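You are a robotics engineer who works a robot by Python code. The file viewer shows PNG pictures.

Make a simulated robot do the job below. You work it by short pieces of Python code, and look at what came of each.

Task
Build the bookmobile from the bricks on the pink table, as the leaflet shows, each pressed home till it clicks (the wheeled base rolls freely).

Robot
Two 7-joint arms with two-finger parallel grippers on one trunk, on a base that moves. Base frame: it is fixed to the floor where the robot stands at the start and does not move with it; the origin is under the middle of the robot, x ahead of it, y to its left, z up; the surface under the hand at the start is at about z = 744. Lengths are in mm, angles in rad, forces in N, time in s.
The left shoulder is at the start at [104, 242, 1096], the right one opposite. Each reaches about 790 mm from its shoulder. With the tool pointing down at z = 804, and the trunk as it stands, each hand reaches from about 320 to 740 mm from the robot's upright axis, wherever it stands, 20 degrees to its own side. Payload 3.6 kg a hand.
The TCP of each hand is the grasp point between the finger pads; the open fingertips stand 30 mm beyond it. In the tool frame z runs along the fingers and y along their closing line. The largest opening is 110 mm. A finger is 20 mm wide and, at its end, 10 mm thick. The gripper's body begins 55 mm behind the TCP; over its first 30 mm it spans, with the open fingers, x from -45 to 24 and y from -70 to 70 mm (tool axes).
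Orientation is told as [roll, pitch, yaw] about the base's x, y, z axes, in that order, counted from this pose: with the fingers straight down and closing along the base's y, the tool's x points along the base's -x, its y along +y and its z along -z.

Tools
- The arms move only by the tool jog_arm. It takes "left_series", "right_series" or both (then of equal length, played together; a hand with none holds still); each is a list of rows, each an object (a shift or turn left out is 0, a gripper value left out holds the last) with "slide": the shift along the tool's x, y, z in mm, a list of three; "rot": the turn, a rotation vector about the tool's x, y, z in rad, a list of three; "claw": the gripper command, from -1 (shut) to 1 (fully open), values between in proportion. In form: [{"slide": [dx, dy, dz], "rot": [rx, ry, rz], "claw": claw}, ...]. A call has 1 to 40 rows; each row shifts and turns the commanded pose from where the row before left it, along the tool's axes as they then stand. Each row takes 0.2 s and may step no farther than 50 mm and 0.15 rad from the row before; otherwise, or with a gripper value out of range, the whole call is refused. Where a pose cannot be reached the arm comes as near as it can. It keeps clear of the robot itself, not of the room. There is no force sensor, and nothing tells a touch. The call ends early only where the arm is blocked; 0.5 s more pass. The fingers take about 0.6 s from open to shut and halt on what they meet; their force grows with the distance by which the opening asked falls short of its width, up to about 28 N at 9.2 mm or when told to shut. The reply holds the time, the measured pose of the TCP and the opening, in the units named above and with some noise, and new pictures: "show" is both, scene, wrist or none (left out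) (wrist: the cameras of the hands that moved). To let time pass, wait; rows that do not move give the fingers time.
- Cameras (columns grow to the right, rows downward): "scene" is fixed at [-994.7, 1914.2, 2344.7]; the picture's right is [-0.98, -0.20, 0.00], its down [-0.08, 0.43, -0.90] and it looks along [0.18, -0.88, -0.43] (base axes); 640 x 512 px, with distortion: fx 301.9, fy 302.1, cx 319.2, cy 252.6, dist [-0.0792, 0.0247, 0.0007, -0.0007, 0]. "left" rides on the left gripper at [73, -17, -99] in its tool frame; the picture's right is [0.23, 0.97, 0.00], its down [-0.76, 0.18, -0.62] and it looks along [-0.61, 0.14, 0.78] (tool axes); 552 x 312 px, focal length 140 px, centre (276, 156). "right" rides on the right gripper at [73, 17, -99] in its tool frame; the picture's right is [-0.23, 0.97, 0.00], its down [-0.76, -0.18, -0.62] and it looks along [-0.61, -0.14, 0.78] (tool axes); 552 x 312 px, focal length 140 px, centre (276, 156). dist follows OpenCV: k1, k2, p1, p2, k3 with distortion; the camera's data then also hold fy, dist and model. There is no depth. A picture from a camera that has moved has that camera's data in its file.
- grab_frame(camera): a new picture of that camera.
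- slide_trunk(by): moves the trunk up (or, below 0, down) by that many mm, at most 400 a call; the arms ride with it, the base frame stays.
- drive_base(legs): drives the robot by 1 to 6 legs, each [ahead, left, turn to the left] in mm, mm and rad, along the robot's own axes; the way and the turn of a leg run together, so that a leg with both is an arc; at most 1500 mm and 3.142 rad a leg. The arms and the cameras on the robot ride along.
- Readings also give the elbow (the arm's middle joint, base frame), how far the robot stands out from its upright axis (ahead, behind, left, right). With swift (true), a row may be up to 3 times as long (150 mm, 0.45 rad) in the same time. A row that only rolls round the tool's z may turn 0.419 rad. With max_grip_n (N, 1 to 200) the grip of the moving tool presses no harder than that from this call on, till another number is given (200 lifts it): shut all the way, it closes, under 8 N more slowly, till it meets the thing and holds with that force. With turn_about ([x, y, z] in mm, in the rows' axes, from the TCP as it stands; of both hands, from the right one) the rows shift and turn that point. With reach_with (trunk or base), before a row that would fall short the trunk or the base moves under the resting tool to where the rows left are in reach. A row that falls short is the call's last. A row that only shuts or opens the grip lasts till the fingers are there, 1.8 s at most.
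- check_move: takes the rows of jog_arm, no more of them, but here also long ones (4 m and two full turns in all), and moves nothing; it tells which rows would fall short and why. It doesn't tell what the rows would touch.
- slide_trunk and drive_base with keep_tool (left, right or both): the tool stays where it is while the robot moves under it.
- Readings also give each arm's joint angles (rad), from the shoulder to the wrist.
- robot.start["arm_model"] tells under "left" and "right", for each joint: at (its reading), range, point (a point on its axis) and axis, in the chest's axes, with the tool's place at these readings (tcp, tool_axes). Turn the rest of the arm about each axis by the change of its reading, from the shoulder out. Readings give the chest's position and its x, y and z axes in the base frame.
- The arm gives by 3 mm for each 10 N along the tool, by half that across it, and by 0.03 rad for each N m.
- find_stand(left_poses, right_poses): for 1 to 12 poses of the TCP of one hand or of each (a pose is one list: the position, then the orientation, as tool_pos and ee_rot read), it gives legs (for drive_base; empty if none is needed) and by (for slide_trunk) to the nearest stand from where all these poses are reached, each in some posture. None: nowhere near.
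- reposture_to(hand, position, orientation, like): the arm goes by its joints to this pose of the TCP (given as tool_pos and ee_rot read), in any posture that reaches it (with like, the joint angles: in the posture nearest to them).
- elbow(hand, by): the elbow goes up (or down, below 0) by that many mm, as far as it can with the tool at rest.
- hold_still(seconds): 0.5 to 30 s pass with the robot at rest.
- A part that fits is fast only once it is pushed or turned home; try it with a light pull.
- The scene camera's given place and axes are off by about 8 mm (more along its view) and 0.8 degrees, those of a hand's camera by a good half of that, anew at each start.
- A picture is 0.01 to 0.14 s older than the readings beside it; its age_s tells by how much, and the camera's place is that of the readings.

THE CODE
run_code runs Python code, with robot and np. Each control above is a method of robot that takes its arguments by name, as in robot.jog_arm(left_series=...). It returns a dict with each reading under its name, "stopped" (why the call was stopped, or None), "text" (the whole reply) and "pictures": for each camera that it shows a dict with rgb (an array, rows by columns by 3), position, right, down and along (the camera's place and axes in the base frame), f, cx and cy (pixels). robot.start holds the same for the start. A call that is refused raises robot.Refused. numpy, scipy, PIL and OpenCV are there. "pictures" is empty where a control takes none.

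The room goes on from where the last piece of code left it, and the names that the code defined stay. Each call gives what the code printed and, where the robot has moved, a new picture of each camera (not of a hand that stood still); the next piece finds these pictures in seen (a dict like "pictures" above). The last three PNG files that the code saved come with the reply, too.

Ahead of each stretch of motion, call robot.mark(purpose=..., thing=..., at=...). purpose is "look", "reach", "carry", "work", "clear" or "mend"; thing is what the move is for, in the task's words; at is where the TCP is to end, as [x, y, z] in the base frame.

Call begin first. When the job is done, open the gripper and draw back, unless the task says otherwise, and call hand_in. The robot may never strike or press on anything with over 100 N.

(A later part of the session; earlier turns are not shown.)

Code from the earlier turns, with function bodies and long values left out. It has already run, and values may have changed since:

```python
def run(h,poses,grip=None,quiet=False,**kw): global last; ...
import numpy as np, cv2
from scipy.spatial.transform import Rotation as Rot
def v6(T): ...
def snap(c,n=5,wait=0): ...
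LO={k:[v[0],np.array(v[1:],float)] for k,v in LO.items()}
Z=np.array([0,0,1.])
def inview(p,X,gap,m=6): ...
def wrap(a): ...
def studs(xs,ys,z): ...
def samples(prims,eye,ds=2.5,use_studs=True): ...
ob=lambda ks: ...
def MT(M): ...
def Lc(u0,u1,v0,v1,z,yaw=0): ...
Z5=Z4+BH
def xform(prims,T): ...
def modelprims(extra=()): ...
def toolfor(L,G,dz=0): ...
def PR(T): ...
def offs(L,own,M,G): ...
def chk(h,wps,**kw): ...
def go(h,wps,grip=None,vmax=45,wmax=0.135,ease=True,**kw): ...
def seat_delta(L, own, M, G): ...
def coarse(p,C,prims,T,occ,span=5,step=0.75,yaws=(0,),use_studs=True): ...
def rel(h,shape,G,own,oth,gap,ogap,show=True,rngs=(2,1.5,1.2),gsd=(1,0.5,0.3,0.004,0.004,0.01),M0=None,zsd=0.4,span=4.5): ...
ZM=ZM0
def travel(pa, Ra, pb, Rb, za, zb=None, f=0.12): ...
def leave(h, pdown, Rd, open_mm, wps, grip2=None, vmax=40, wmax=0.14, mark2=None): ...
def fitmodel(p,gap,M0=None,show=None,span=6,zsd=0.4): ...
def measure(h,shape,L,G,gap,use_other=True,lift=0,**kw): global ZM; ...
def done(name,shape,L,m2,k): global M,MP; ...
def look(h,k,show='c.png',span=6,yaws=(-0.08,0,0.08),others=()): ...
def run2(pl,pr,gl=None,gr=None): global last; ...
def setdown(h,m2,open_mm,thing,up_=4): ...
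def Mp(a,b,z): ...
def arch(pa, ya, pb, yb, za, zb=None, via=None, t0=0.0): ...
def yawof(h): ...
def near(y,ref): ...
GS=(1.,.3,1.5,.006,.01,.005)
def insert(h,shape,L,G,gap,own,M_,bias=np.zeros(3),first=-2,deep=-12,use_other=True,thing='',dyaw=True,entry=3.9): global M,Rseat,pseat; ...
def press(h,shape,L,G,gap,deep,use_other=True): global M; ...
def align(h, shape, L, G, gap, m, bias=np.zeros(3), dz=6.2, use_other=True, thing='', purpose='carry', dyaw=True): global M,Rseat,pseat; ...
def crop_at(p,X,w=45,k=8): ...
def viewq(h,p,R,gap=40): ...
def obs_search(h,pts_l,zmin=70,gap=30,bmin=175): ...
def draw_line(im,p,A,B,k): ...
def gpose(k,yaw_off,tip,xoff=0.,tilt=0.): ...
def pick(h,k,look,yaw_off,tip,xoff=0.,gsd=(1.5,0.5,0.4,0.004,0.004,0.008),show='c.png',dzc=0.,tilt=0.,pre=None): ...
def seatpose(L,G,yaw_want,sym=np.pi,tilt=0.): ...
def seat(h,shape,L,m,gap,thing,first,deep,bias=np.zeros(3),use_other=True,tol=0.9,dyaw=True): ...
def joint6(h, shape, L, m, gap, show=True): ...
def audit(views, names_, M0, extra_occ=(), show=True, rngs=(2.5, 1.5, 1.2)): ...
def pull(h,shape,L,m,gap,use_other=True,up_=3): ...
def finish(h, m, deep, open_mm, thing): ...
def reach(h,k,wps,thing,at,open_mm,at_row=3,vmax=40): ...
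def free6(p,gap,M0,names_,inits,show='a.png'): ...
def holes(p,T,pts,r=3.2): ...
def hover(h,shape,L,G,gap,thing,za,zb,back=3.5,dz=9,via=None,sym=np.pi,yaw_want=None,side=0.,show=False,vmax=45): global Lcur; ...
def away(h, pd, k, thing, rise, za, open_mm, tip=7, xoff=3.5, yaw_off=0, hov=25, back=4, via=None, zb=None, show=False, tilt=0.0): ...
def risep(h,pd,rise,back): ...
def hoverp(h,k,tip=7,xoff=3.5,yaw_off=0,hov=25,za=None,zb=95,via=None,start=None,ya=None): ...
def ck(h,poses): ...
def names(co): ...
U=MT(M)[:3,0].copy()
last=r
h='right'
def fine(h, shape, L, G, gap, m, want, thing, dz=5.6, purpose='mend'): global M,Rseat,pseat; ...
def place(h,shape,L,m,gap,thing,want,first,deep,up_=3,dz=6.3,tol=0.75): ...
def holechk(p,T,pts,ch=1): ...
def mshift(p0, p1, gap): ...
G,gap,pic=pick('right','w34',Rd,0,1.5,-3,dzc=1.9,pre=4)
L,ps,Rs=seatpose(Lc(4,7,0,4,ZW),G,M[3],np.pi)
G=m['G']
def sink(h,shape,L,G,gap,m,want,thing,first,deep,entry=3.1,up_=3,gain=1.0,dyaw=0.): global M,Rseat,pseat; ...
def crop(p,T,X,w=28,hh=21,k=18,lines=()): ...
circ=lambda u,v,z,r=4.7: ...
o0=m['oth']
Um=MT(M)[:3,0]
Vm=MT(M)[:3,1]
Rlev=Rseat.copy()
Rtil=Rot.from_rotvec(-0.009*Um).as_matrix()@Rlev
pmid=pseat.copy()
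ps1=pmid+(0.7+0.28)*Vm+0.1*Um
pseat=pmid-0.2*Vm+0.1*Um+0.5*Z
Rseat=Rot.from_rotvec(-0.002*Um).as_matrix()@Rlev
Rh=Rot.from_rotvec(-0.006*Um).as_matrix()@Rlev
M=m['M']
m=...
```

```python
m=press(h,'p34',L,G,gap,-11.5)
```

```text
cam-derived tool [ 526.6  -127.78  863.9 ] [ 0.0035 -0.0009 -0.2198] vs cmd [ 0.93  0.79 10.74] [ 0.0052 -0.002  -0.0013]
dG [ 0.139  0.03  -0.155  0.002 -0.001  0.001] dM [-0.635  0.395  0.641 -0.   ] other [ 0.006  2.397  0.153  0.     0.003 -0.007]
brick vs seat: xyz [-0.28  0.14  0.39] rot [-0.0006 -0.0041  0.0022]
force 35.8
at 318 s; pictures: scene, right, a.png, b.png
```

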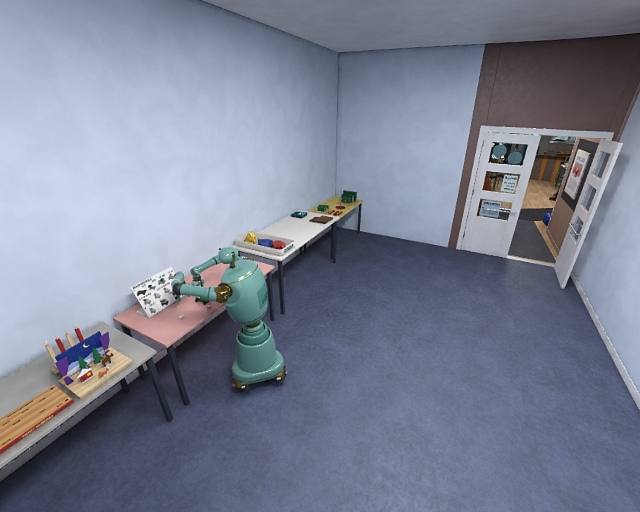

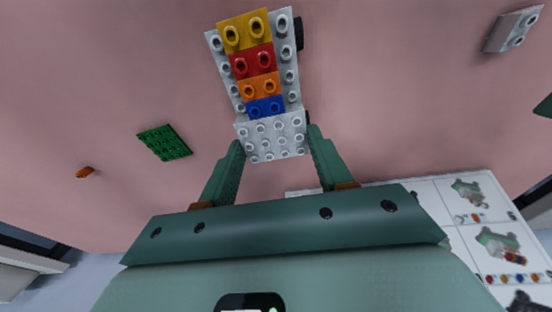

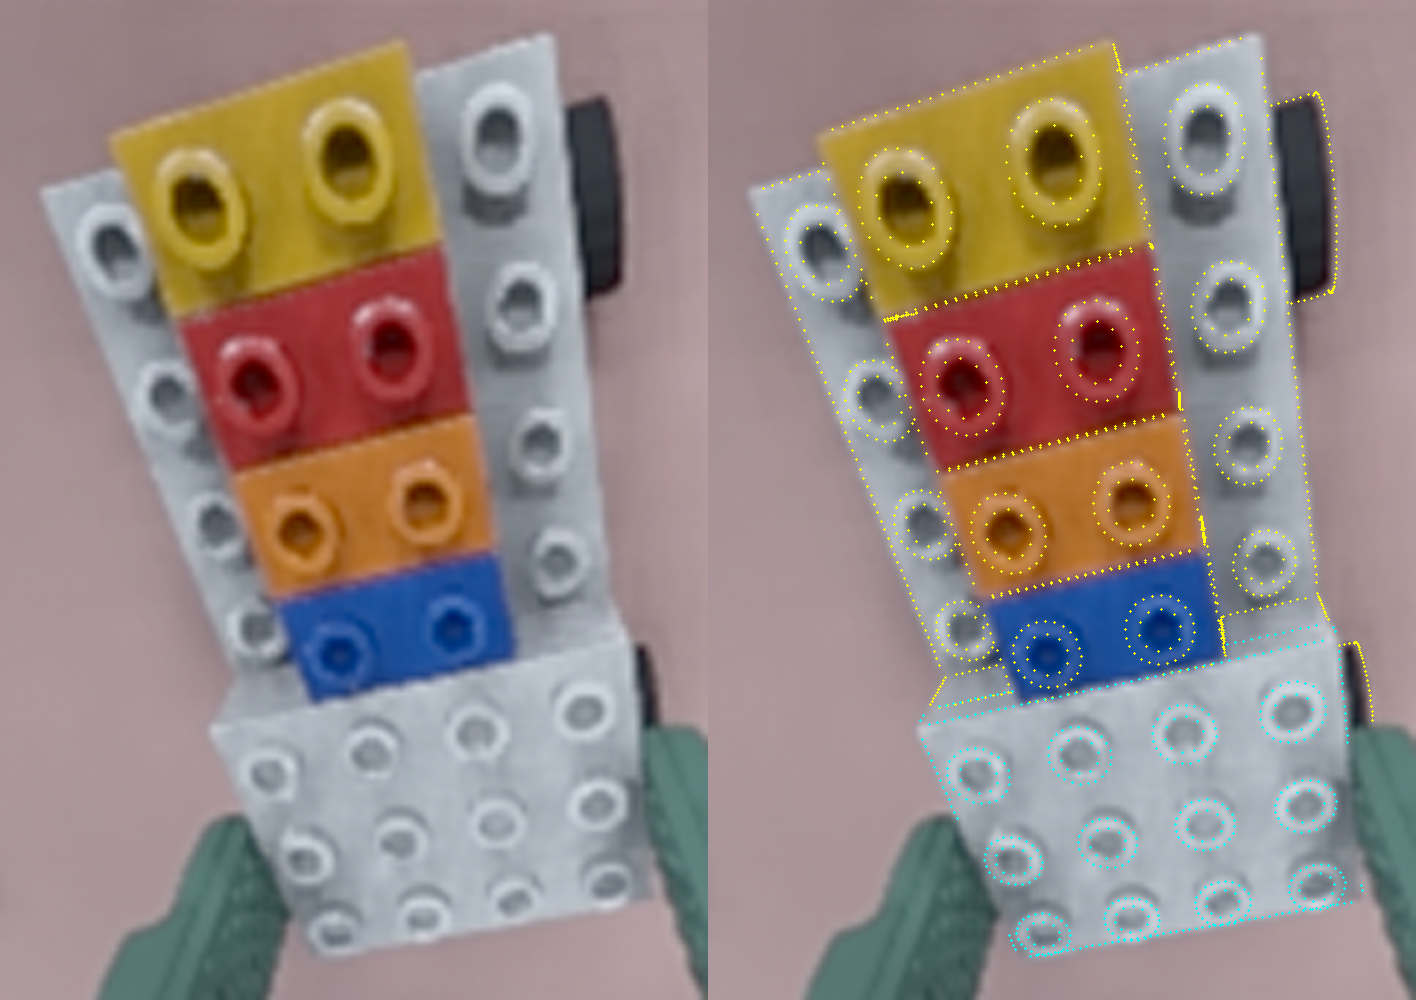

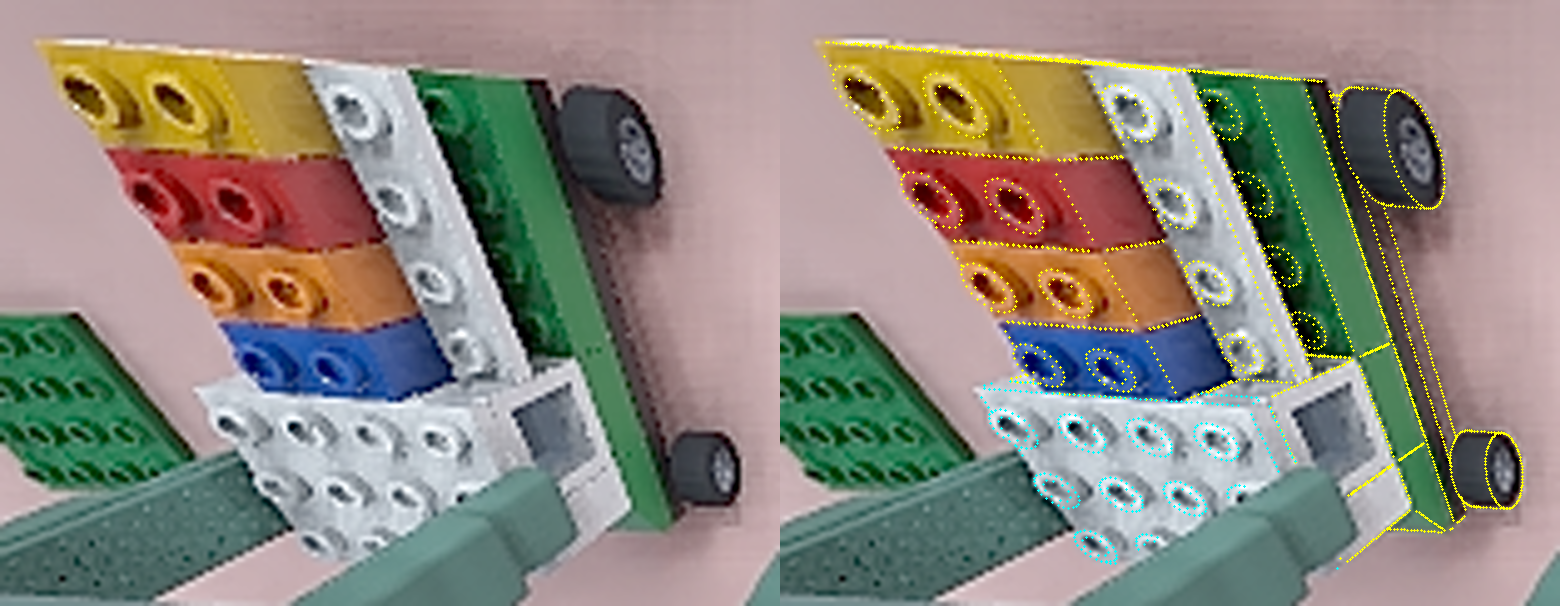

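```python
m=press(h,'p34',L,G,gap,-14.5)
m2,ok=pull(h,'p34',L,m,gap,up_=3.2)
```

```text
cam-derived tool [ 526.61 -127.73  863.83] [ 0.0031 -0.0011 -0.2197] vs cmd [ 0.94  0.84 13.66] [ 0.0047 -0.0022 -0.0013]
dG [ 0.137  0.03  -0.155  0.001  0.     0.   ] dM [-0.001  0.019  0.624 -0.001] other [ 0.209  0.56  -0.278 -0.002  0.003 -0.008]
brick vs seat: xyz [-0.27  0.18  0.33] rot [-0.0004 -0.0033  0.0032]
force 45.5
 cam-derived tool [ 526.41 -128.69  866.97] [ 0.0005  0.003  -0.2183] vs cmd [ 0.74 -0.11 -0.89] [0.0031 0.0024 0.0002]
dG [ 0.203  0.04  -0.331  0.002  0.     0.001] dM [-0.378 -0.98   1.891  0.003] other [-0.012  0.665 -0.637 -0.001 -0.002 -0.005]
brick vs seat: xyz [-0.29  0.09  0.16] rot [-0.0036  0.0006  0.001 ]
model [-0.252 -0.468 -0.237 -0.013  0.007 -0.002] joint [-0.071 -0.03   0.213 -0.002 -0.01  -0.   ] other [-0.342  0.291 -0.848 -0.012  0.006 -0.007]
pull: hand rose by 3.14 model by 3.51 holds
at 320 s; pictures: scene, right, a.png, b.png
```

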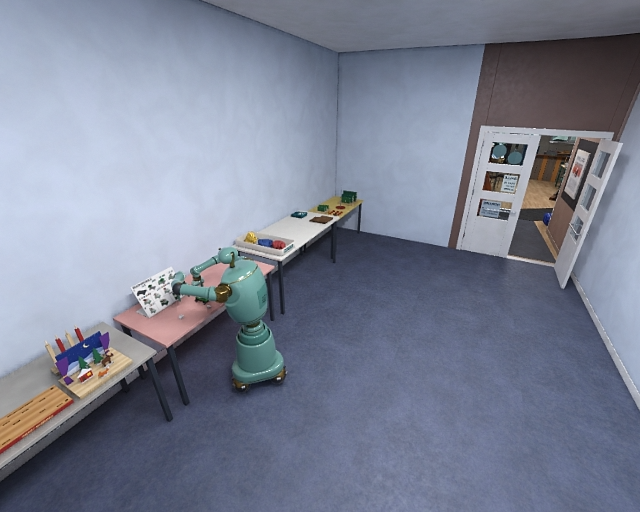

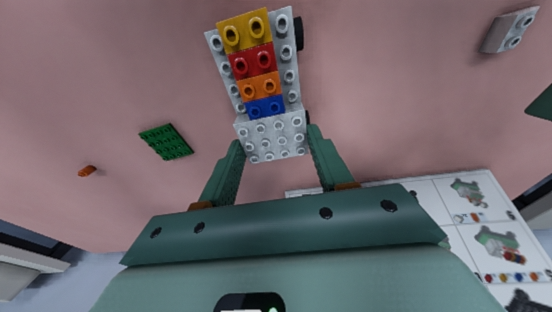

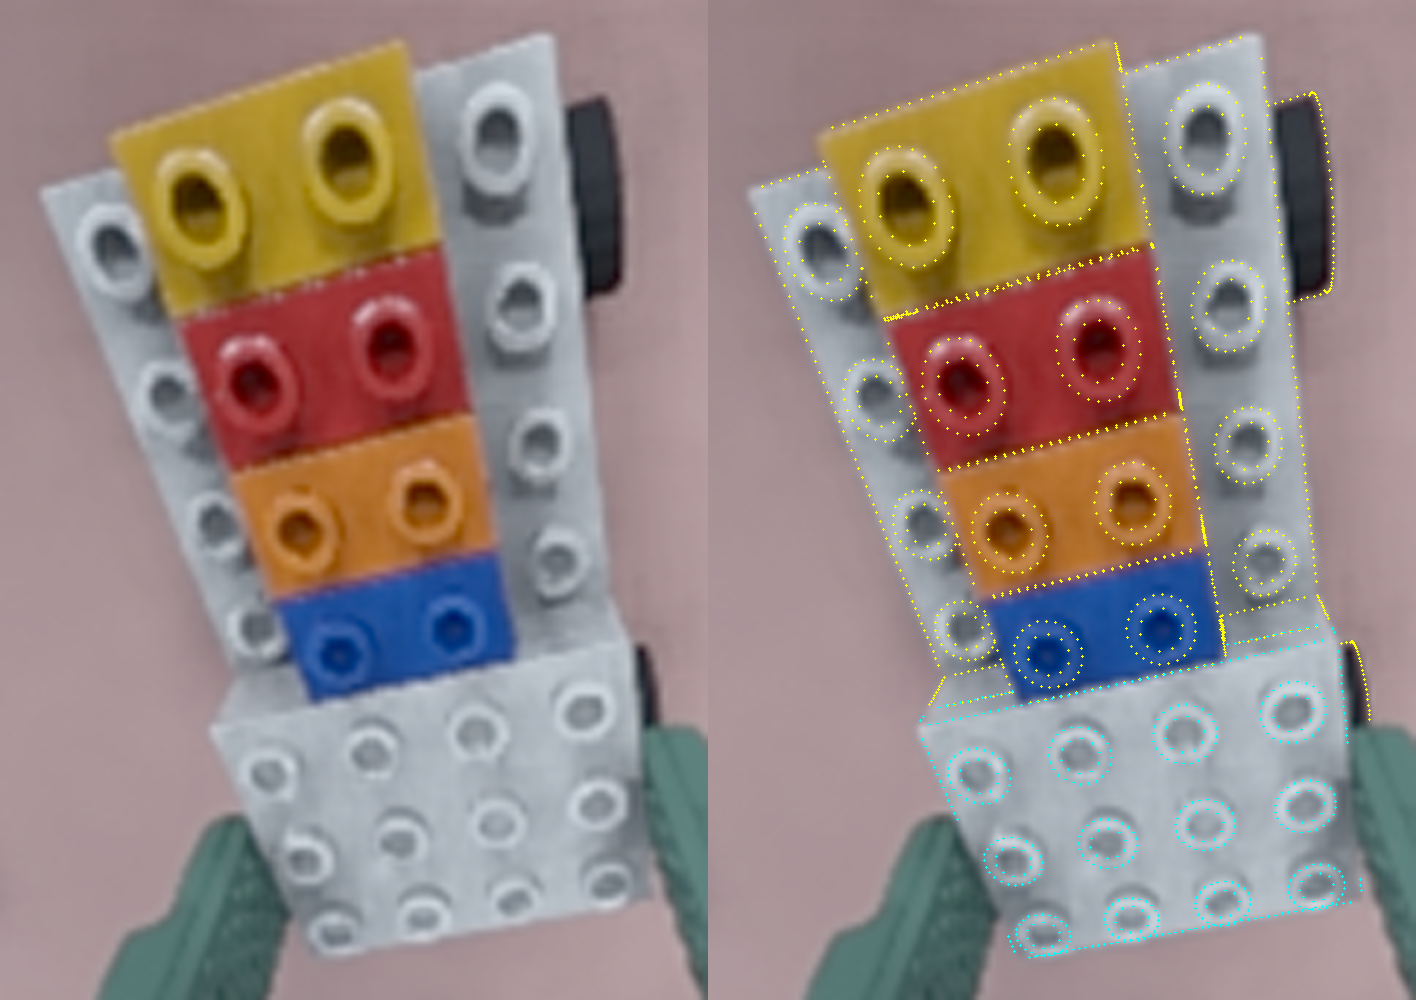

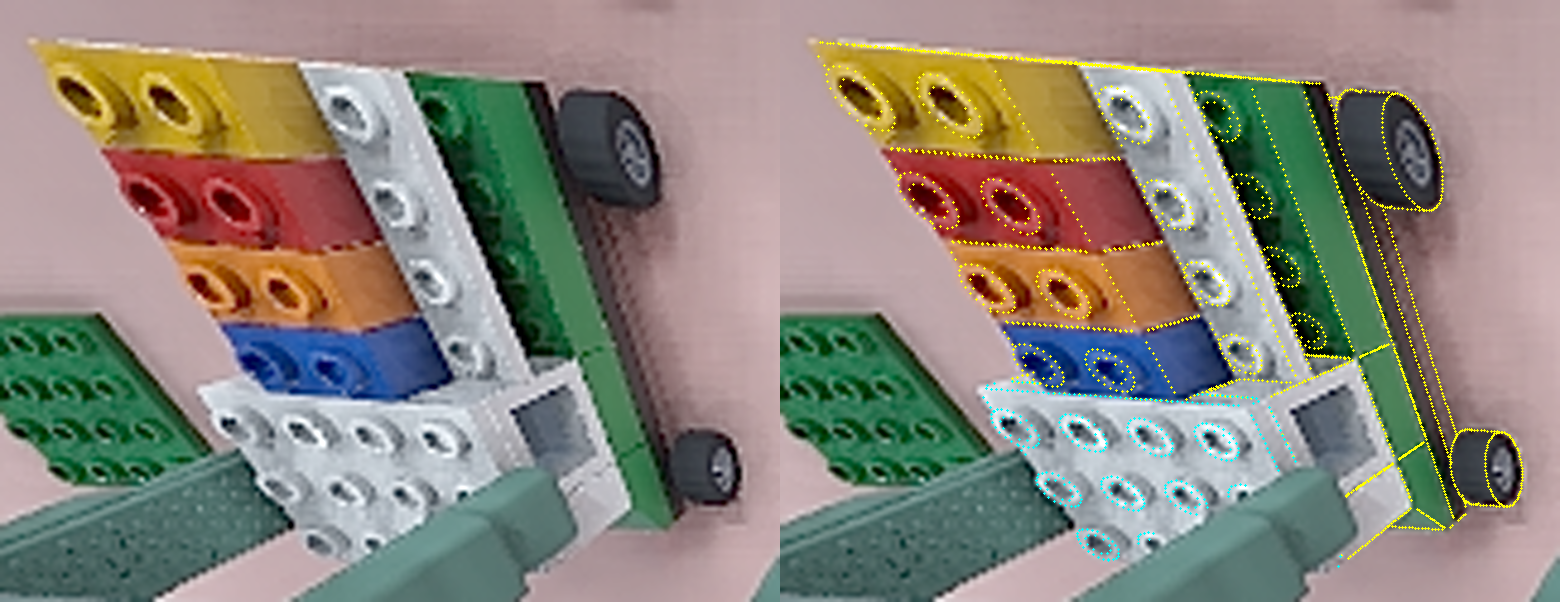

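```python
pd=finish('right',m,-12,78,'white 3x4 plate')
done('P2','p34',L,m2,'w34')
away('right',pd,'g44','green 4x4 plate',30,152,84,tip=1.5,xoff=0,hov=30,zb=118,back=0,show=True)
away('right',pd,'g44','green 4x4 plate',30,152,84,tip=1.5,xoff=0,hov=30,zb=118,back=0)
Rd=look('right','g44');print(LO['g44'])
pL=snap('left',12,0.2)
Mx=fitmodel(pL,last['left_finger_gap'])
x=audit([(pL,last['left_finger_gap'])],['P2','W1','SC'],Mx)
holechk(pL,MT(Mx),[[u,v,100.5] for u in(-24,-8,8,24,40) for v in(8,-8)])
```

```text
[ 26.9   0.4 126.6] -0.22
[ 26.9   0.4 137.1] -0.22
[ 26.9   0.4 152.1] -0.22
[ 28.3 -14.4 157. ] -0.21
[ 31.5 -46.7 151. ] -0.2
[ 35.2 -84.8 141.8] -0.19
[  38.9 -122.9  132.7] -0.17
[  42.6 -161.   123.5] -0.16
[  46.  -196.7  108.9] -0.15
[  46.4 -200.6   77.5] -0.15
[  46.4 -200.6   61.8] -0.15
right [499.9, -328.9, 803.2] [0.003, 0.002, -0.14] gap 83.8 err [-1.1  0.1 -0.4] [0.003 0.002 0.005]
 cam-derived tool [ 502.57 -329.12  803.55] [ 0.0035  0.0013 -0.1423] vs cmd [ 1.61 -0.12 -0.01] [0.0036 0.0008 0.0029]
fit [501.97, -329.38, -0.144, 742.059] 
 sd [0.116, 0.123, 0.005, 0.01] 
 n,med [(485, 0.22)]
['p44', array([ 501.9698, -329.3798,   -0.1439])]
model [ 499.935 -123.707  742.969   -0.215]
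W1 [-0.008 -0.009  0.063 -0.013 -0.004  0.   ]
SC [-0.005 -0.008 -0.043 -0.008 -0.004 -0.   ]
P2 [-0.022 -0.015 -0.016 -0.003 -0.001 -0.   ]
[-24, 8, 100.5] [-0.58 -0.25] du,dz [-0.32  0.45]
[-24, -8, 100.5] [-1.02 -0.53] du,dz [-0.61  0.64]
[-8, 8, 100.5] [-0.86 -0.1 ] du,dz [-0.34  0.88]
[-8, -8, 100.5] [-0.7  -0.42] du,dz [-0.57  0.43]
[8, 8, 100.5] [-0.97 -0.33] du,dz [-0.74  0.91]
[8, -8, 100.5] [-0.77 -0.3 ] du,dz [-0.58  0.62]
[24, 8, 100.5] [-0.69  0.03] du,dz [-0.35  0.87]
[24, -8, 100.5] [-0.93 -0.19] du,dz [-0.67  0.91]
[40, 8, 100.5] [-0.51  0.01] du,dz [-0.35  0.67]
[40, -8, 100.5] [-0.32 -0.27] du,dz [-0.51  0.18]
at 324 s; pictures: scene, right, c.png, a.png
```

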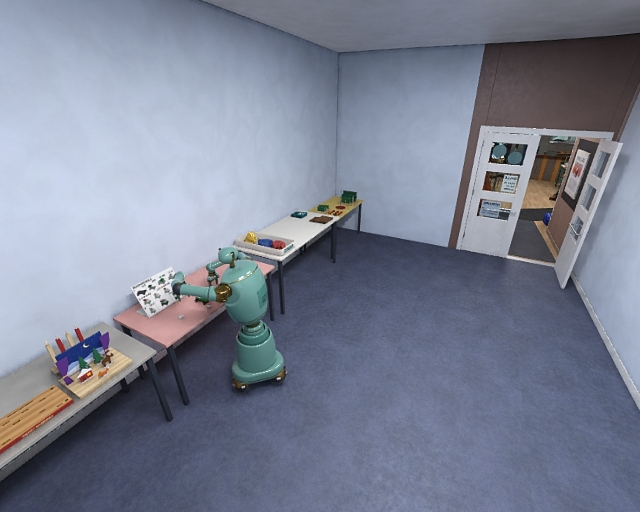

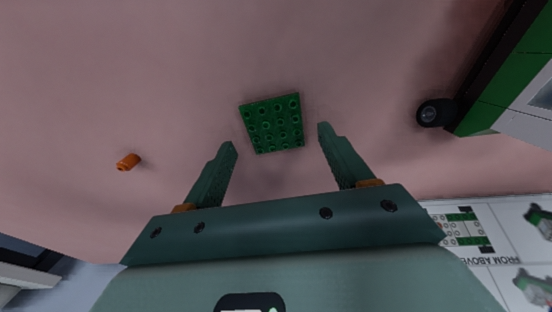

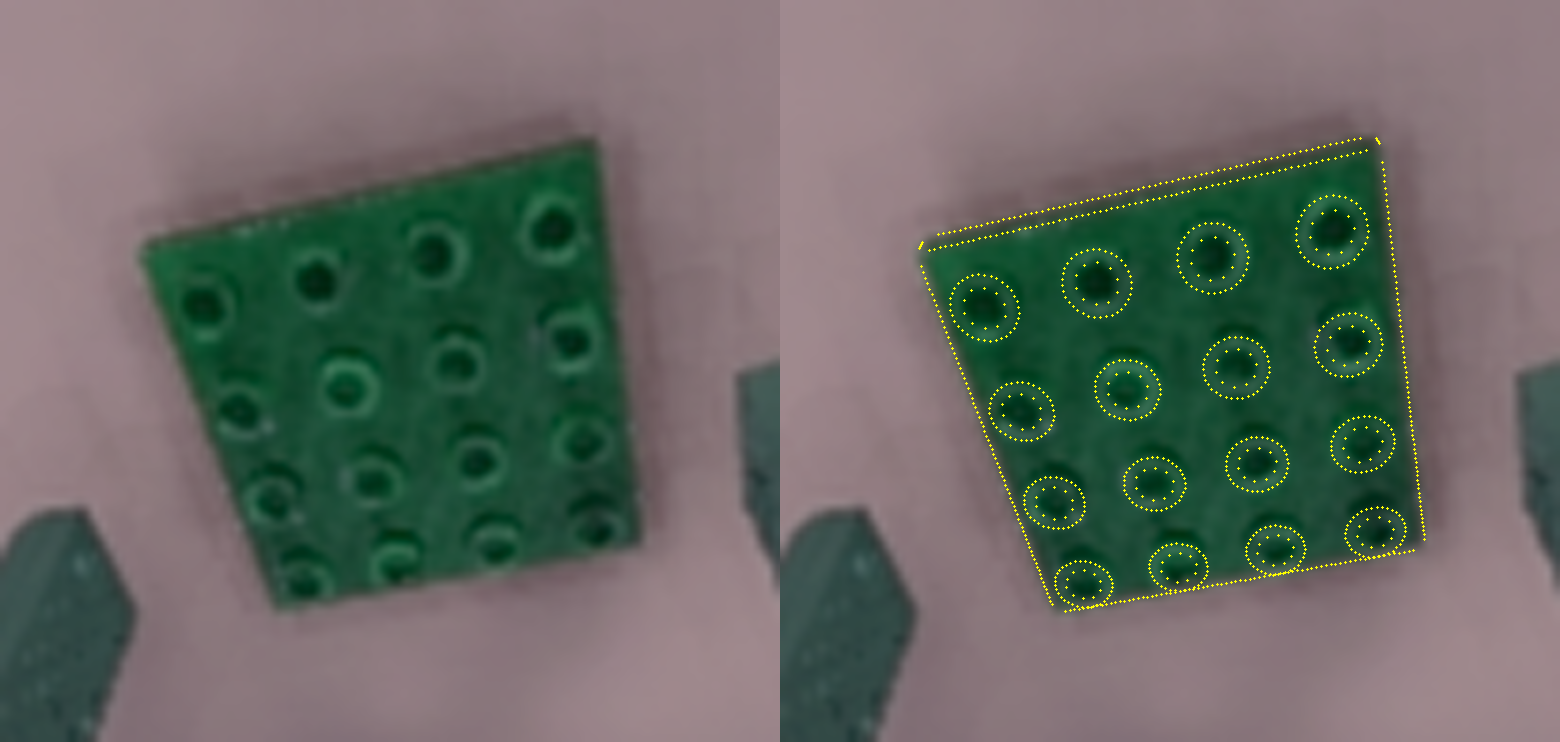

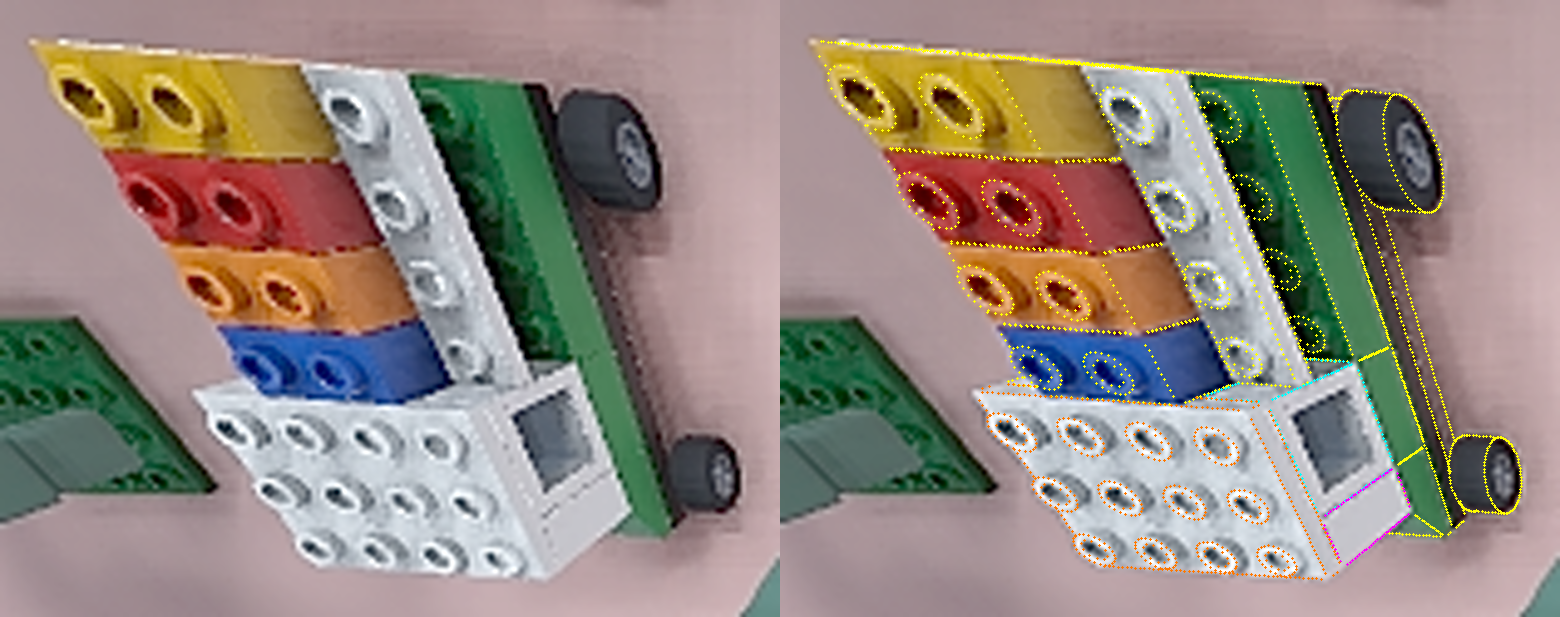

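```python
M=Mx.copy();M[2]=ZM;M[:2]+=[0.5,1.0];M[3]=-0.22
G,gap,pic=pick('right','g44',Rd,0,1.5,0,dzc=0.3,pre=4)
print(gap,v6(G))
L=hover('right','p44',Lc(0,4,0,4,Z5),G,gap,'green 4x4 plate',135,156,via=-8*U,back=0.5,dz=8.5,sym=np.pi/2,show=True)
L=hover('right','p44',Lc(0,4,0,4,Z5),G,gap,'green 4x4 plate',135,156,via=-8*U,back=0.5,dz=8.5,sym=np.pi/2)
m=measure('right','p44',L,G,gap,gsd=(.7,.3,.5,.004,.008,.006))
```

```text
right [501.7, -328.9, 773.8] [0.0, 0.001, -0.143] gap 62.8 err [ 0.9  0.4 -0.1] [0.    0.001 0.001]
 cam-derived tool [ 502.68 -328.28  773.54] [ 0.0022  0.0003 -0.1411] vs cmd [ 1.92  1.01 -0.32] [ 0.0022 -0.      0.0027]
fit [0.347, 0.071, 0.746, -0.0, 0.001, -0.001] 
 sd [0.157, 0.144, 0.278, 0.004, 0.004, 0.004] 
 n,med [(459, 0.29)]
in hand [ 0.63 -0.48 32.23]
62.8 [ 0.6266 -0.4778 32.2251 -0.0013 -3.1406 -0.0014]
[  45.4 -201.5   47.8] -0.14
[  45.4 -201.5   81.3] -0.14
[  45.4 -201.5  120.7] -0.14
[  30.2 -171.9  136.9] -0.16
[  13.6 -136.4  141.3] -0.17
[  -1.3 -100.2  145.8] -0.18
[-14.2 -63.3 150.4] -0.2
[-23.8 -31.4 154.4] -0.21
[-25.6 -24.8 155.2] -0.21
[-29.1 -11.2 152.6] -0.22
[-31.9   0.5 143.6] -0.22
[-31.9   0.5 136.7] -0.22
right [468.5, -114.8, 877.3] [0.003, 0.001, -0.217] gap 62.8 err [-0.9  0.5 -1.2] [0.003 0.    0.004]
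 cam-derived tool [ 470.05 -114.13  878.83] [ 0.0038 -0.0026 -0.2173] vs cmd [0.61 1.15 0.3 ] [ 0.0031 -0.0033  0.0035]
dG [-0.012 -0.033  0.28   0.002 -0.001  0.001] dM [0.862 1.043 0.005 0.003] other [ 2.     2.469 -1.38  -0.003 -0.002 -0.   ]
brick vs seat: xyz [-0.66  0.21  8.51] rot [ 0.0013 -0.0025 -0.0003]
at 329 s; pictures: scene, right, c.png, a.png, b.png
```

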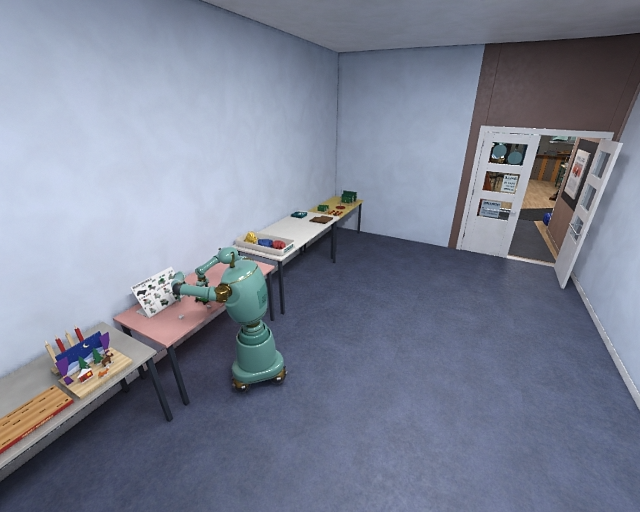

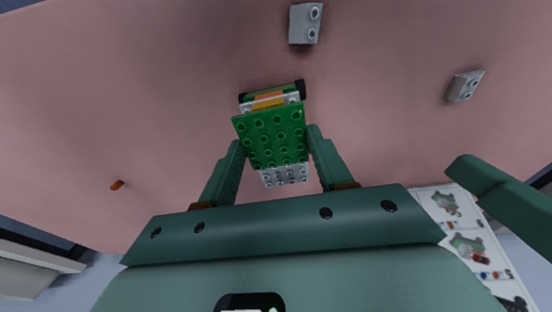

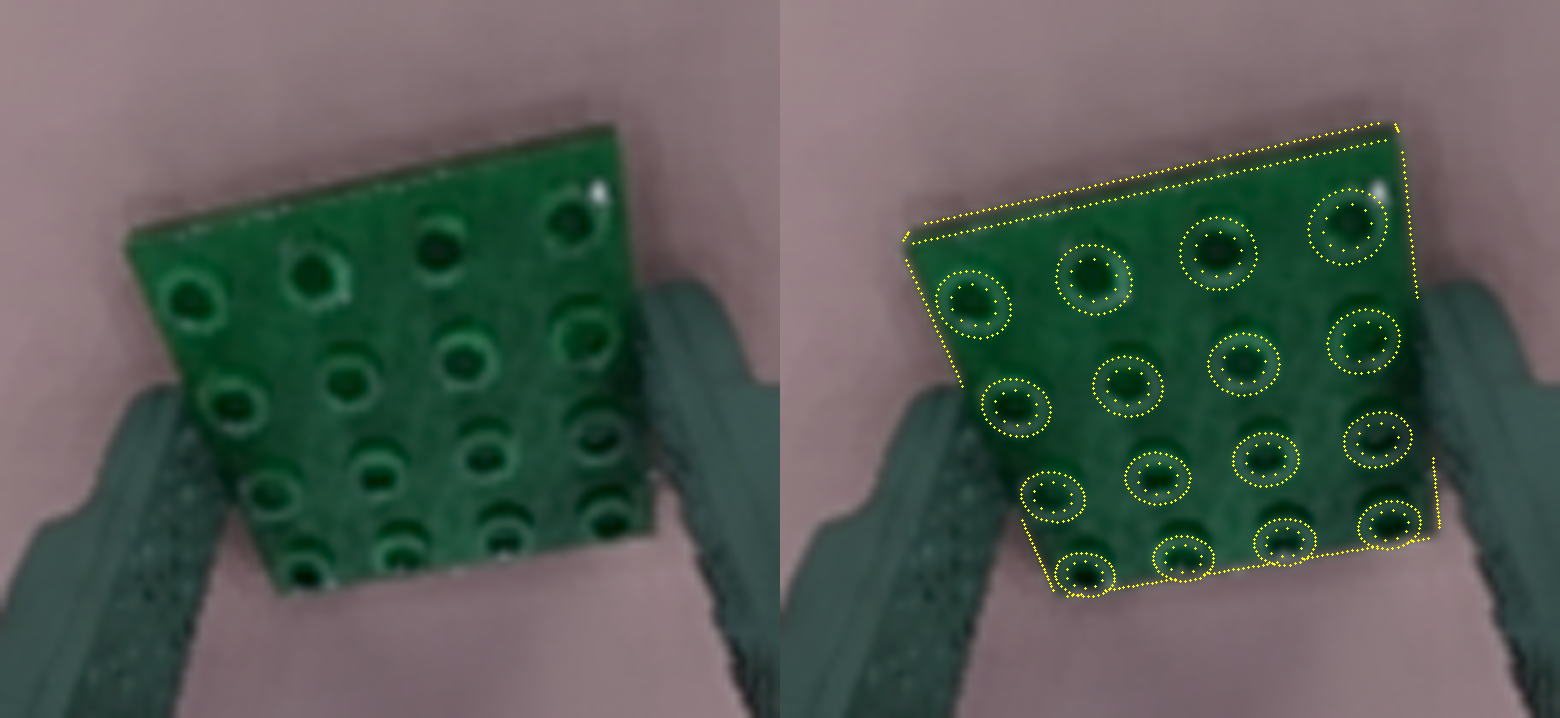

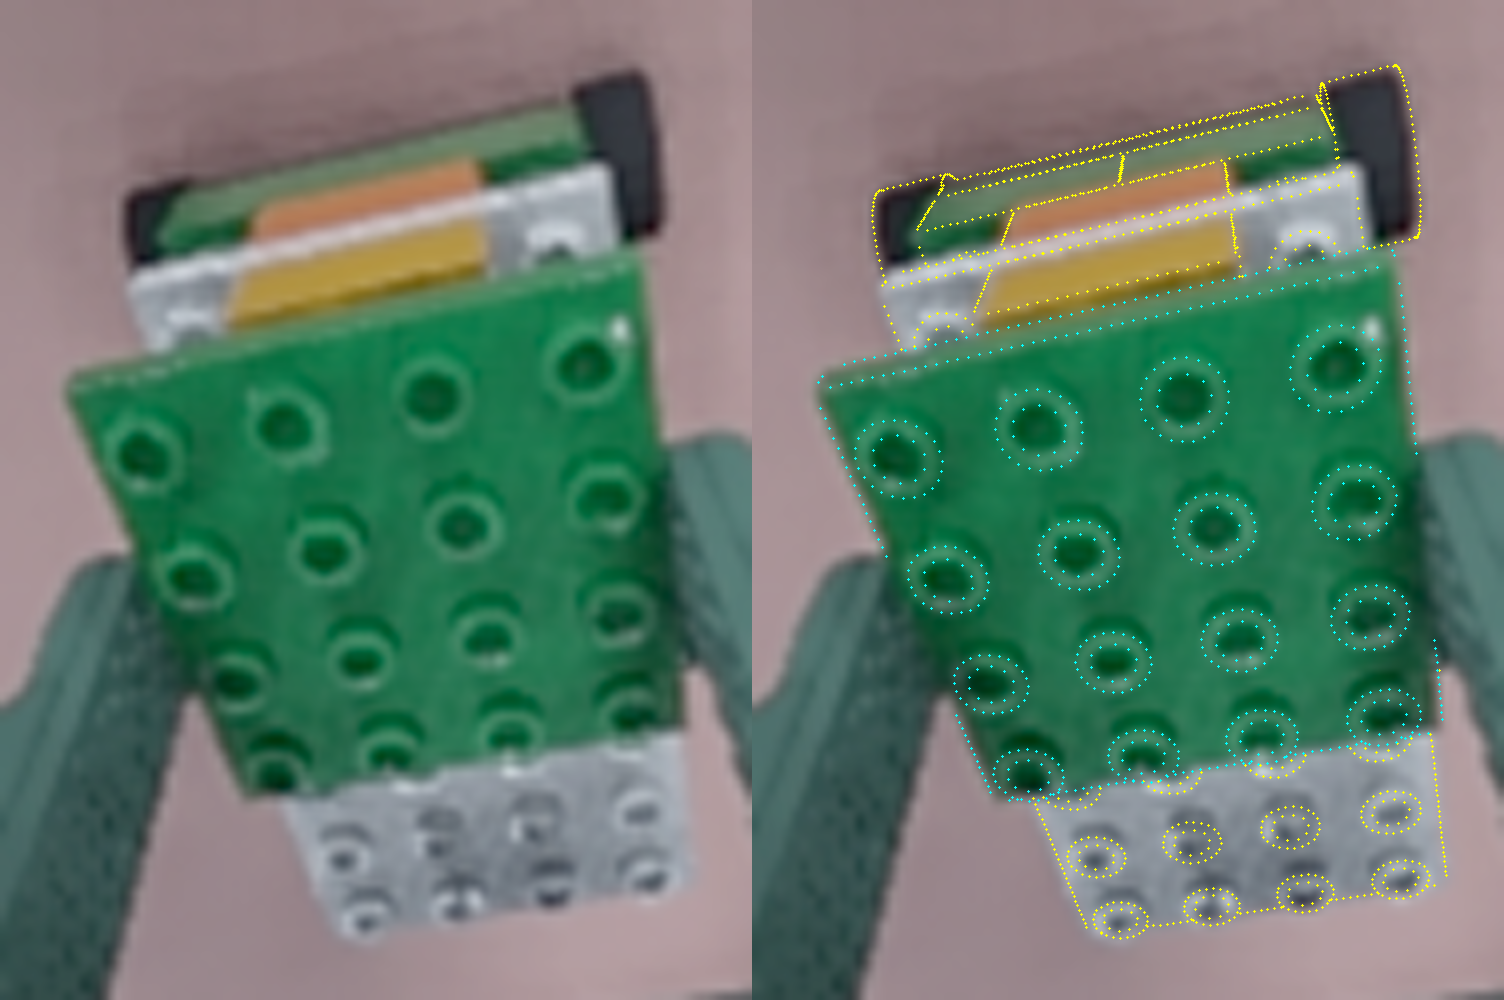

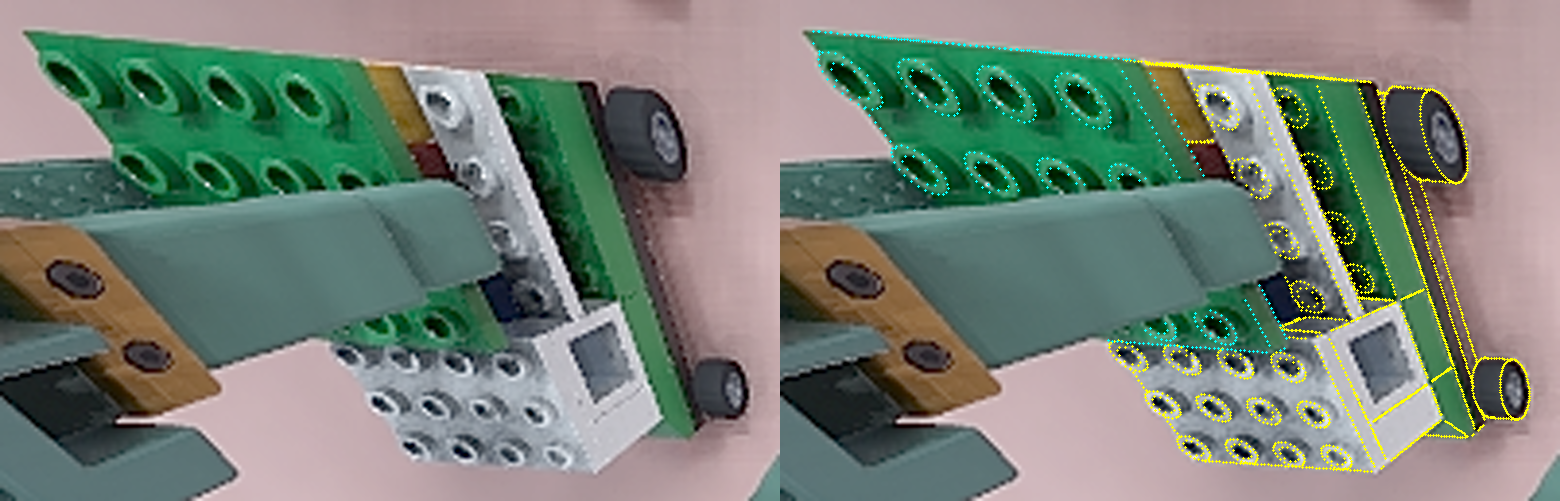

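```python
G=m['G']
m,m2,ok=sink(h,'p44',L,G,gap,m,(0.0,0.1),'green 4x4 plate',-1,-13,entry=3.75)
```

```text
cam-derived tool [ 472.04 -116.01  873.88] [ 0.0055 -0.0024 -0.2151] vs cmd [ 1.98 -0.47  4.87] [ 0.0049 -0.0036  0.0057]
dG [ 0.245  0.032 -0.23   0.002  0.     0.   ] dM [ 1.141 -0.631 -0.497  0.   ] other [ 2.056  1.186 -0.834 -0.002  0.003 -0.002]
brick vs seat: xyz [ 0.18 -0.73  4.3 ] rot [ 0.0015 -0.0022  0.0013]
force 16.2
NOT ENTERED
at 331 s; pictures: scene, right, a.png, b.png
```

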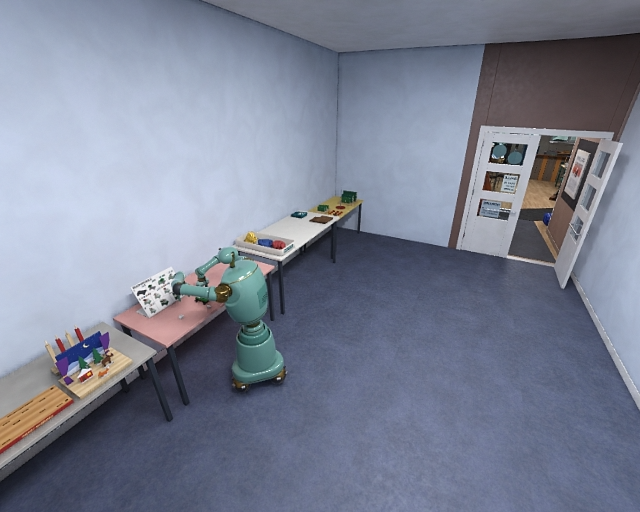

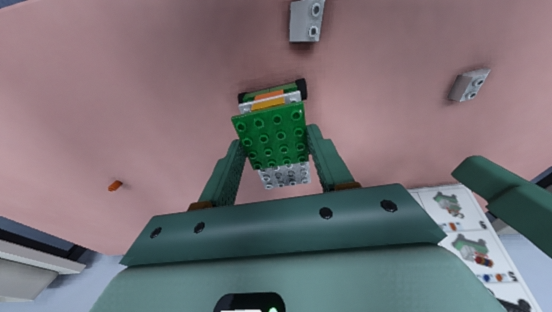

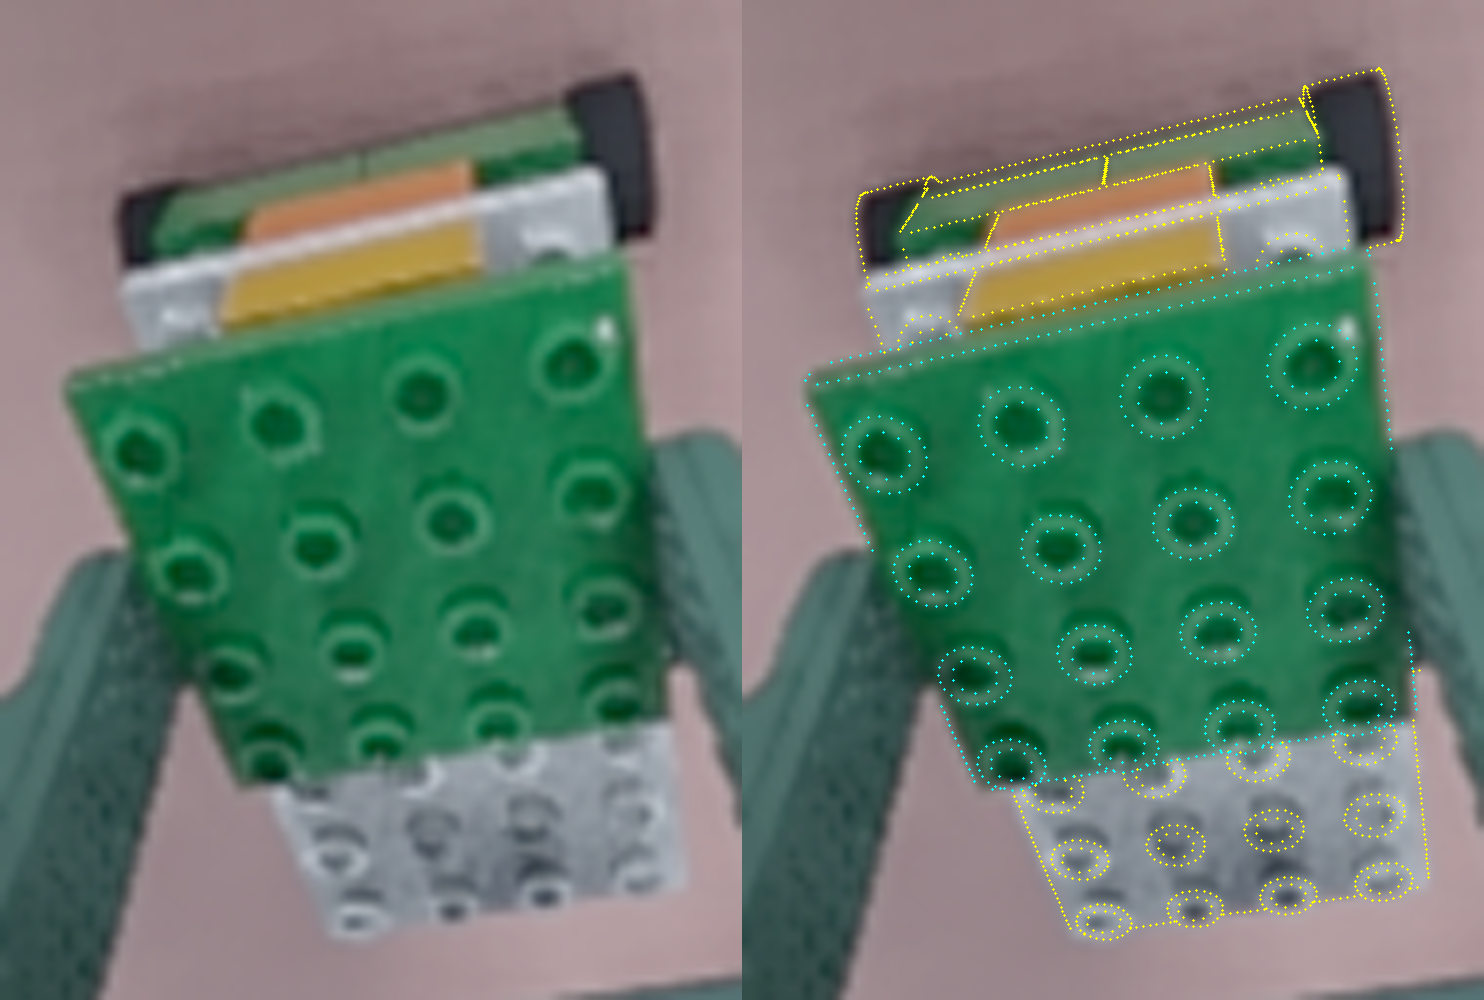

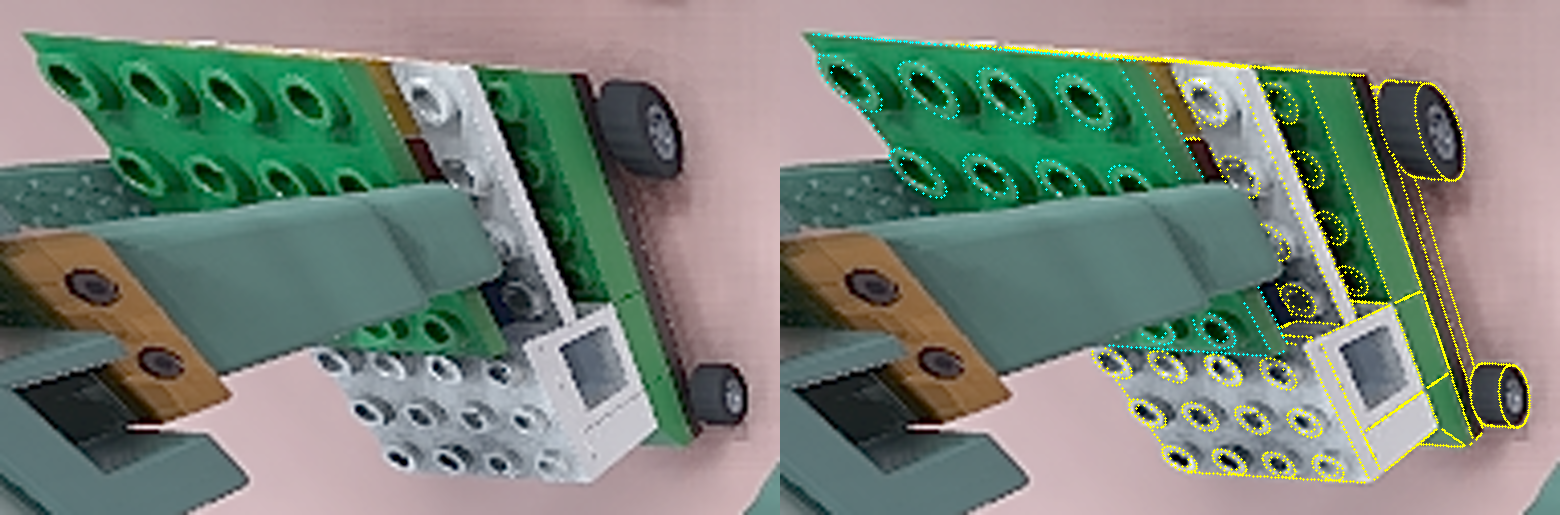

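```python
def nudge(h,shape,L,G,gap,m,want,thing,first=-1,zl=5.2):
    global pseat,M
    Um=MT(M)[:3,0];Vm=MT(M)[:3,1];D=np.array(want)-L[:2,:2]@m['v'][:2];pa=pseat.copy();pseat=pseat+D[0]*Um+D[1]*Vm
    robot.mark(purpose='work',thing=thing,at=pseat.tolist())
    run(h,[(pa+3*Z,Rseat),(pa+zl*Z,Rseat)]+[(pseat+z*Z,Rseat) for z in (zl,zl-0.4,3.3,1.5,first)],quiet=True)
    m=measure(h,shape,L,G,gap,True,gsd=GS,rngs=(3,2,1.5,1.2),show=True);m['G0']=G;M=m['M'];print('force',round(m['force'],1));return m
print(L.round(1))
m=nudge(h,'p44',L,G,gap,m,(0.0,0.15),'green 4x4 plate')
if m['v'][2]<3.75:
    m=press(h,'p44',L,G,gap,-13)
    if m['v'][2]<0.9: m2,ok=pull(h,'p44',L,m,gap)
```

```text
[[  1.   0.   0. -32.]
 [  0.   1.   0.   0.]
 [  0.   0.   1.  96.]
 [  0.   0.   0.   1.]]
 cam-derived tool [ 471.02 -113.77  874.59] [ 0.0043 -0.0022 -0.2173] vs cmd [0.95 0.86 5.57] [ 0.0037 -0.0031  0.0035]
dG [ 0.195  0.006 -0.017  0.003  0.     0.001] dM [-0.884  0.167 -0.125 -0.002] other [ 1.254  1.477 -0.332 -0.003  0.003 -0.002]
brick vs seat: xyz [-0.35  1.14  4.42] rot [-0.0008 -0.0018 -0.0004]
force 18.6
at 332 s; pictures: scene, a.png, b.png
```

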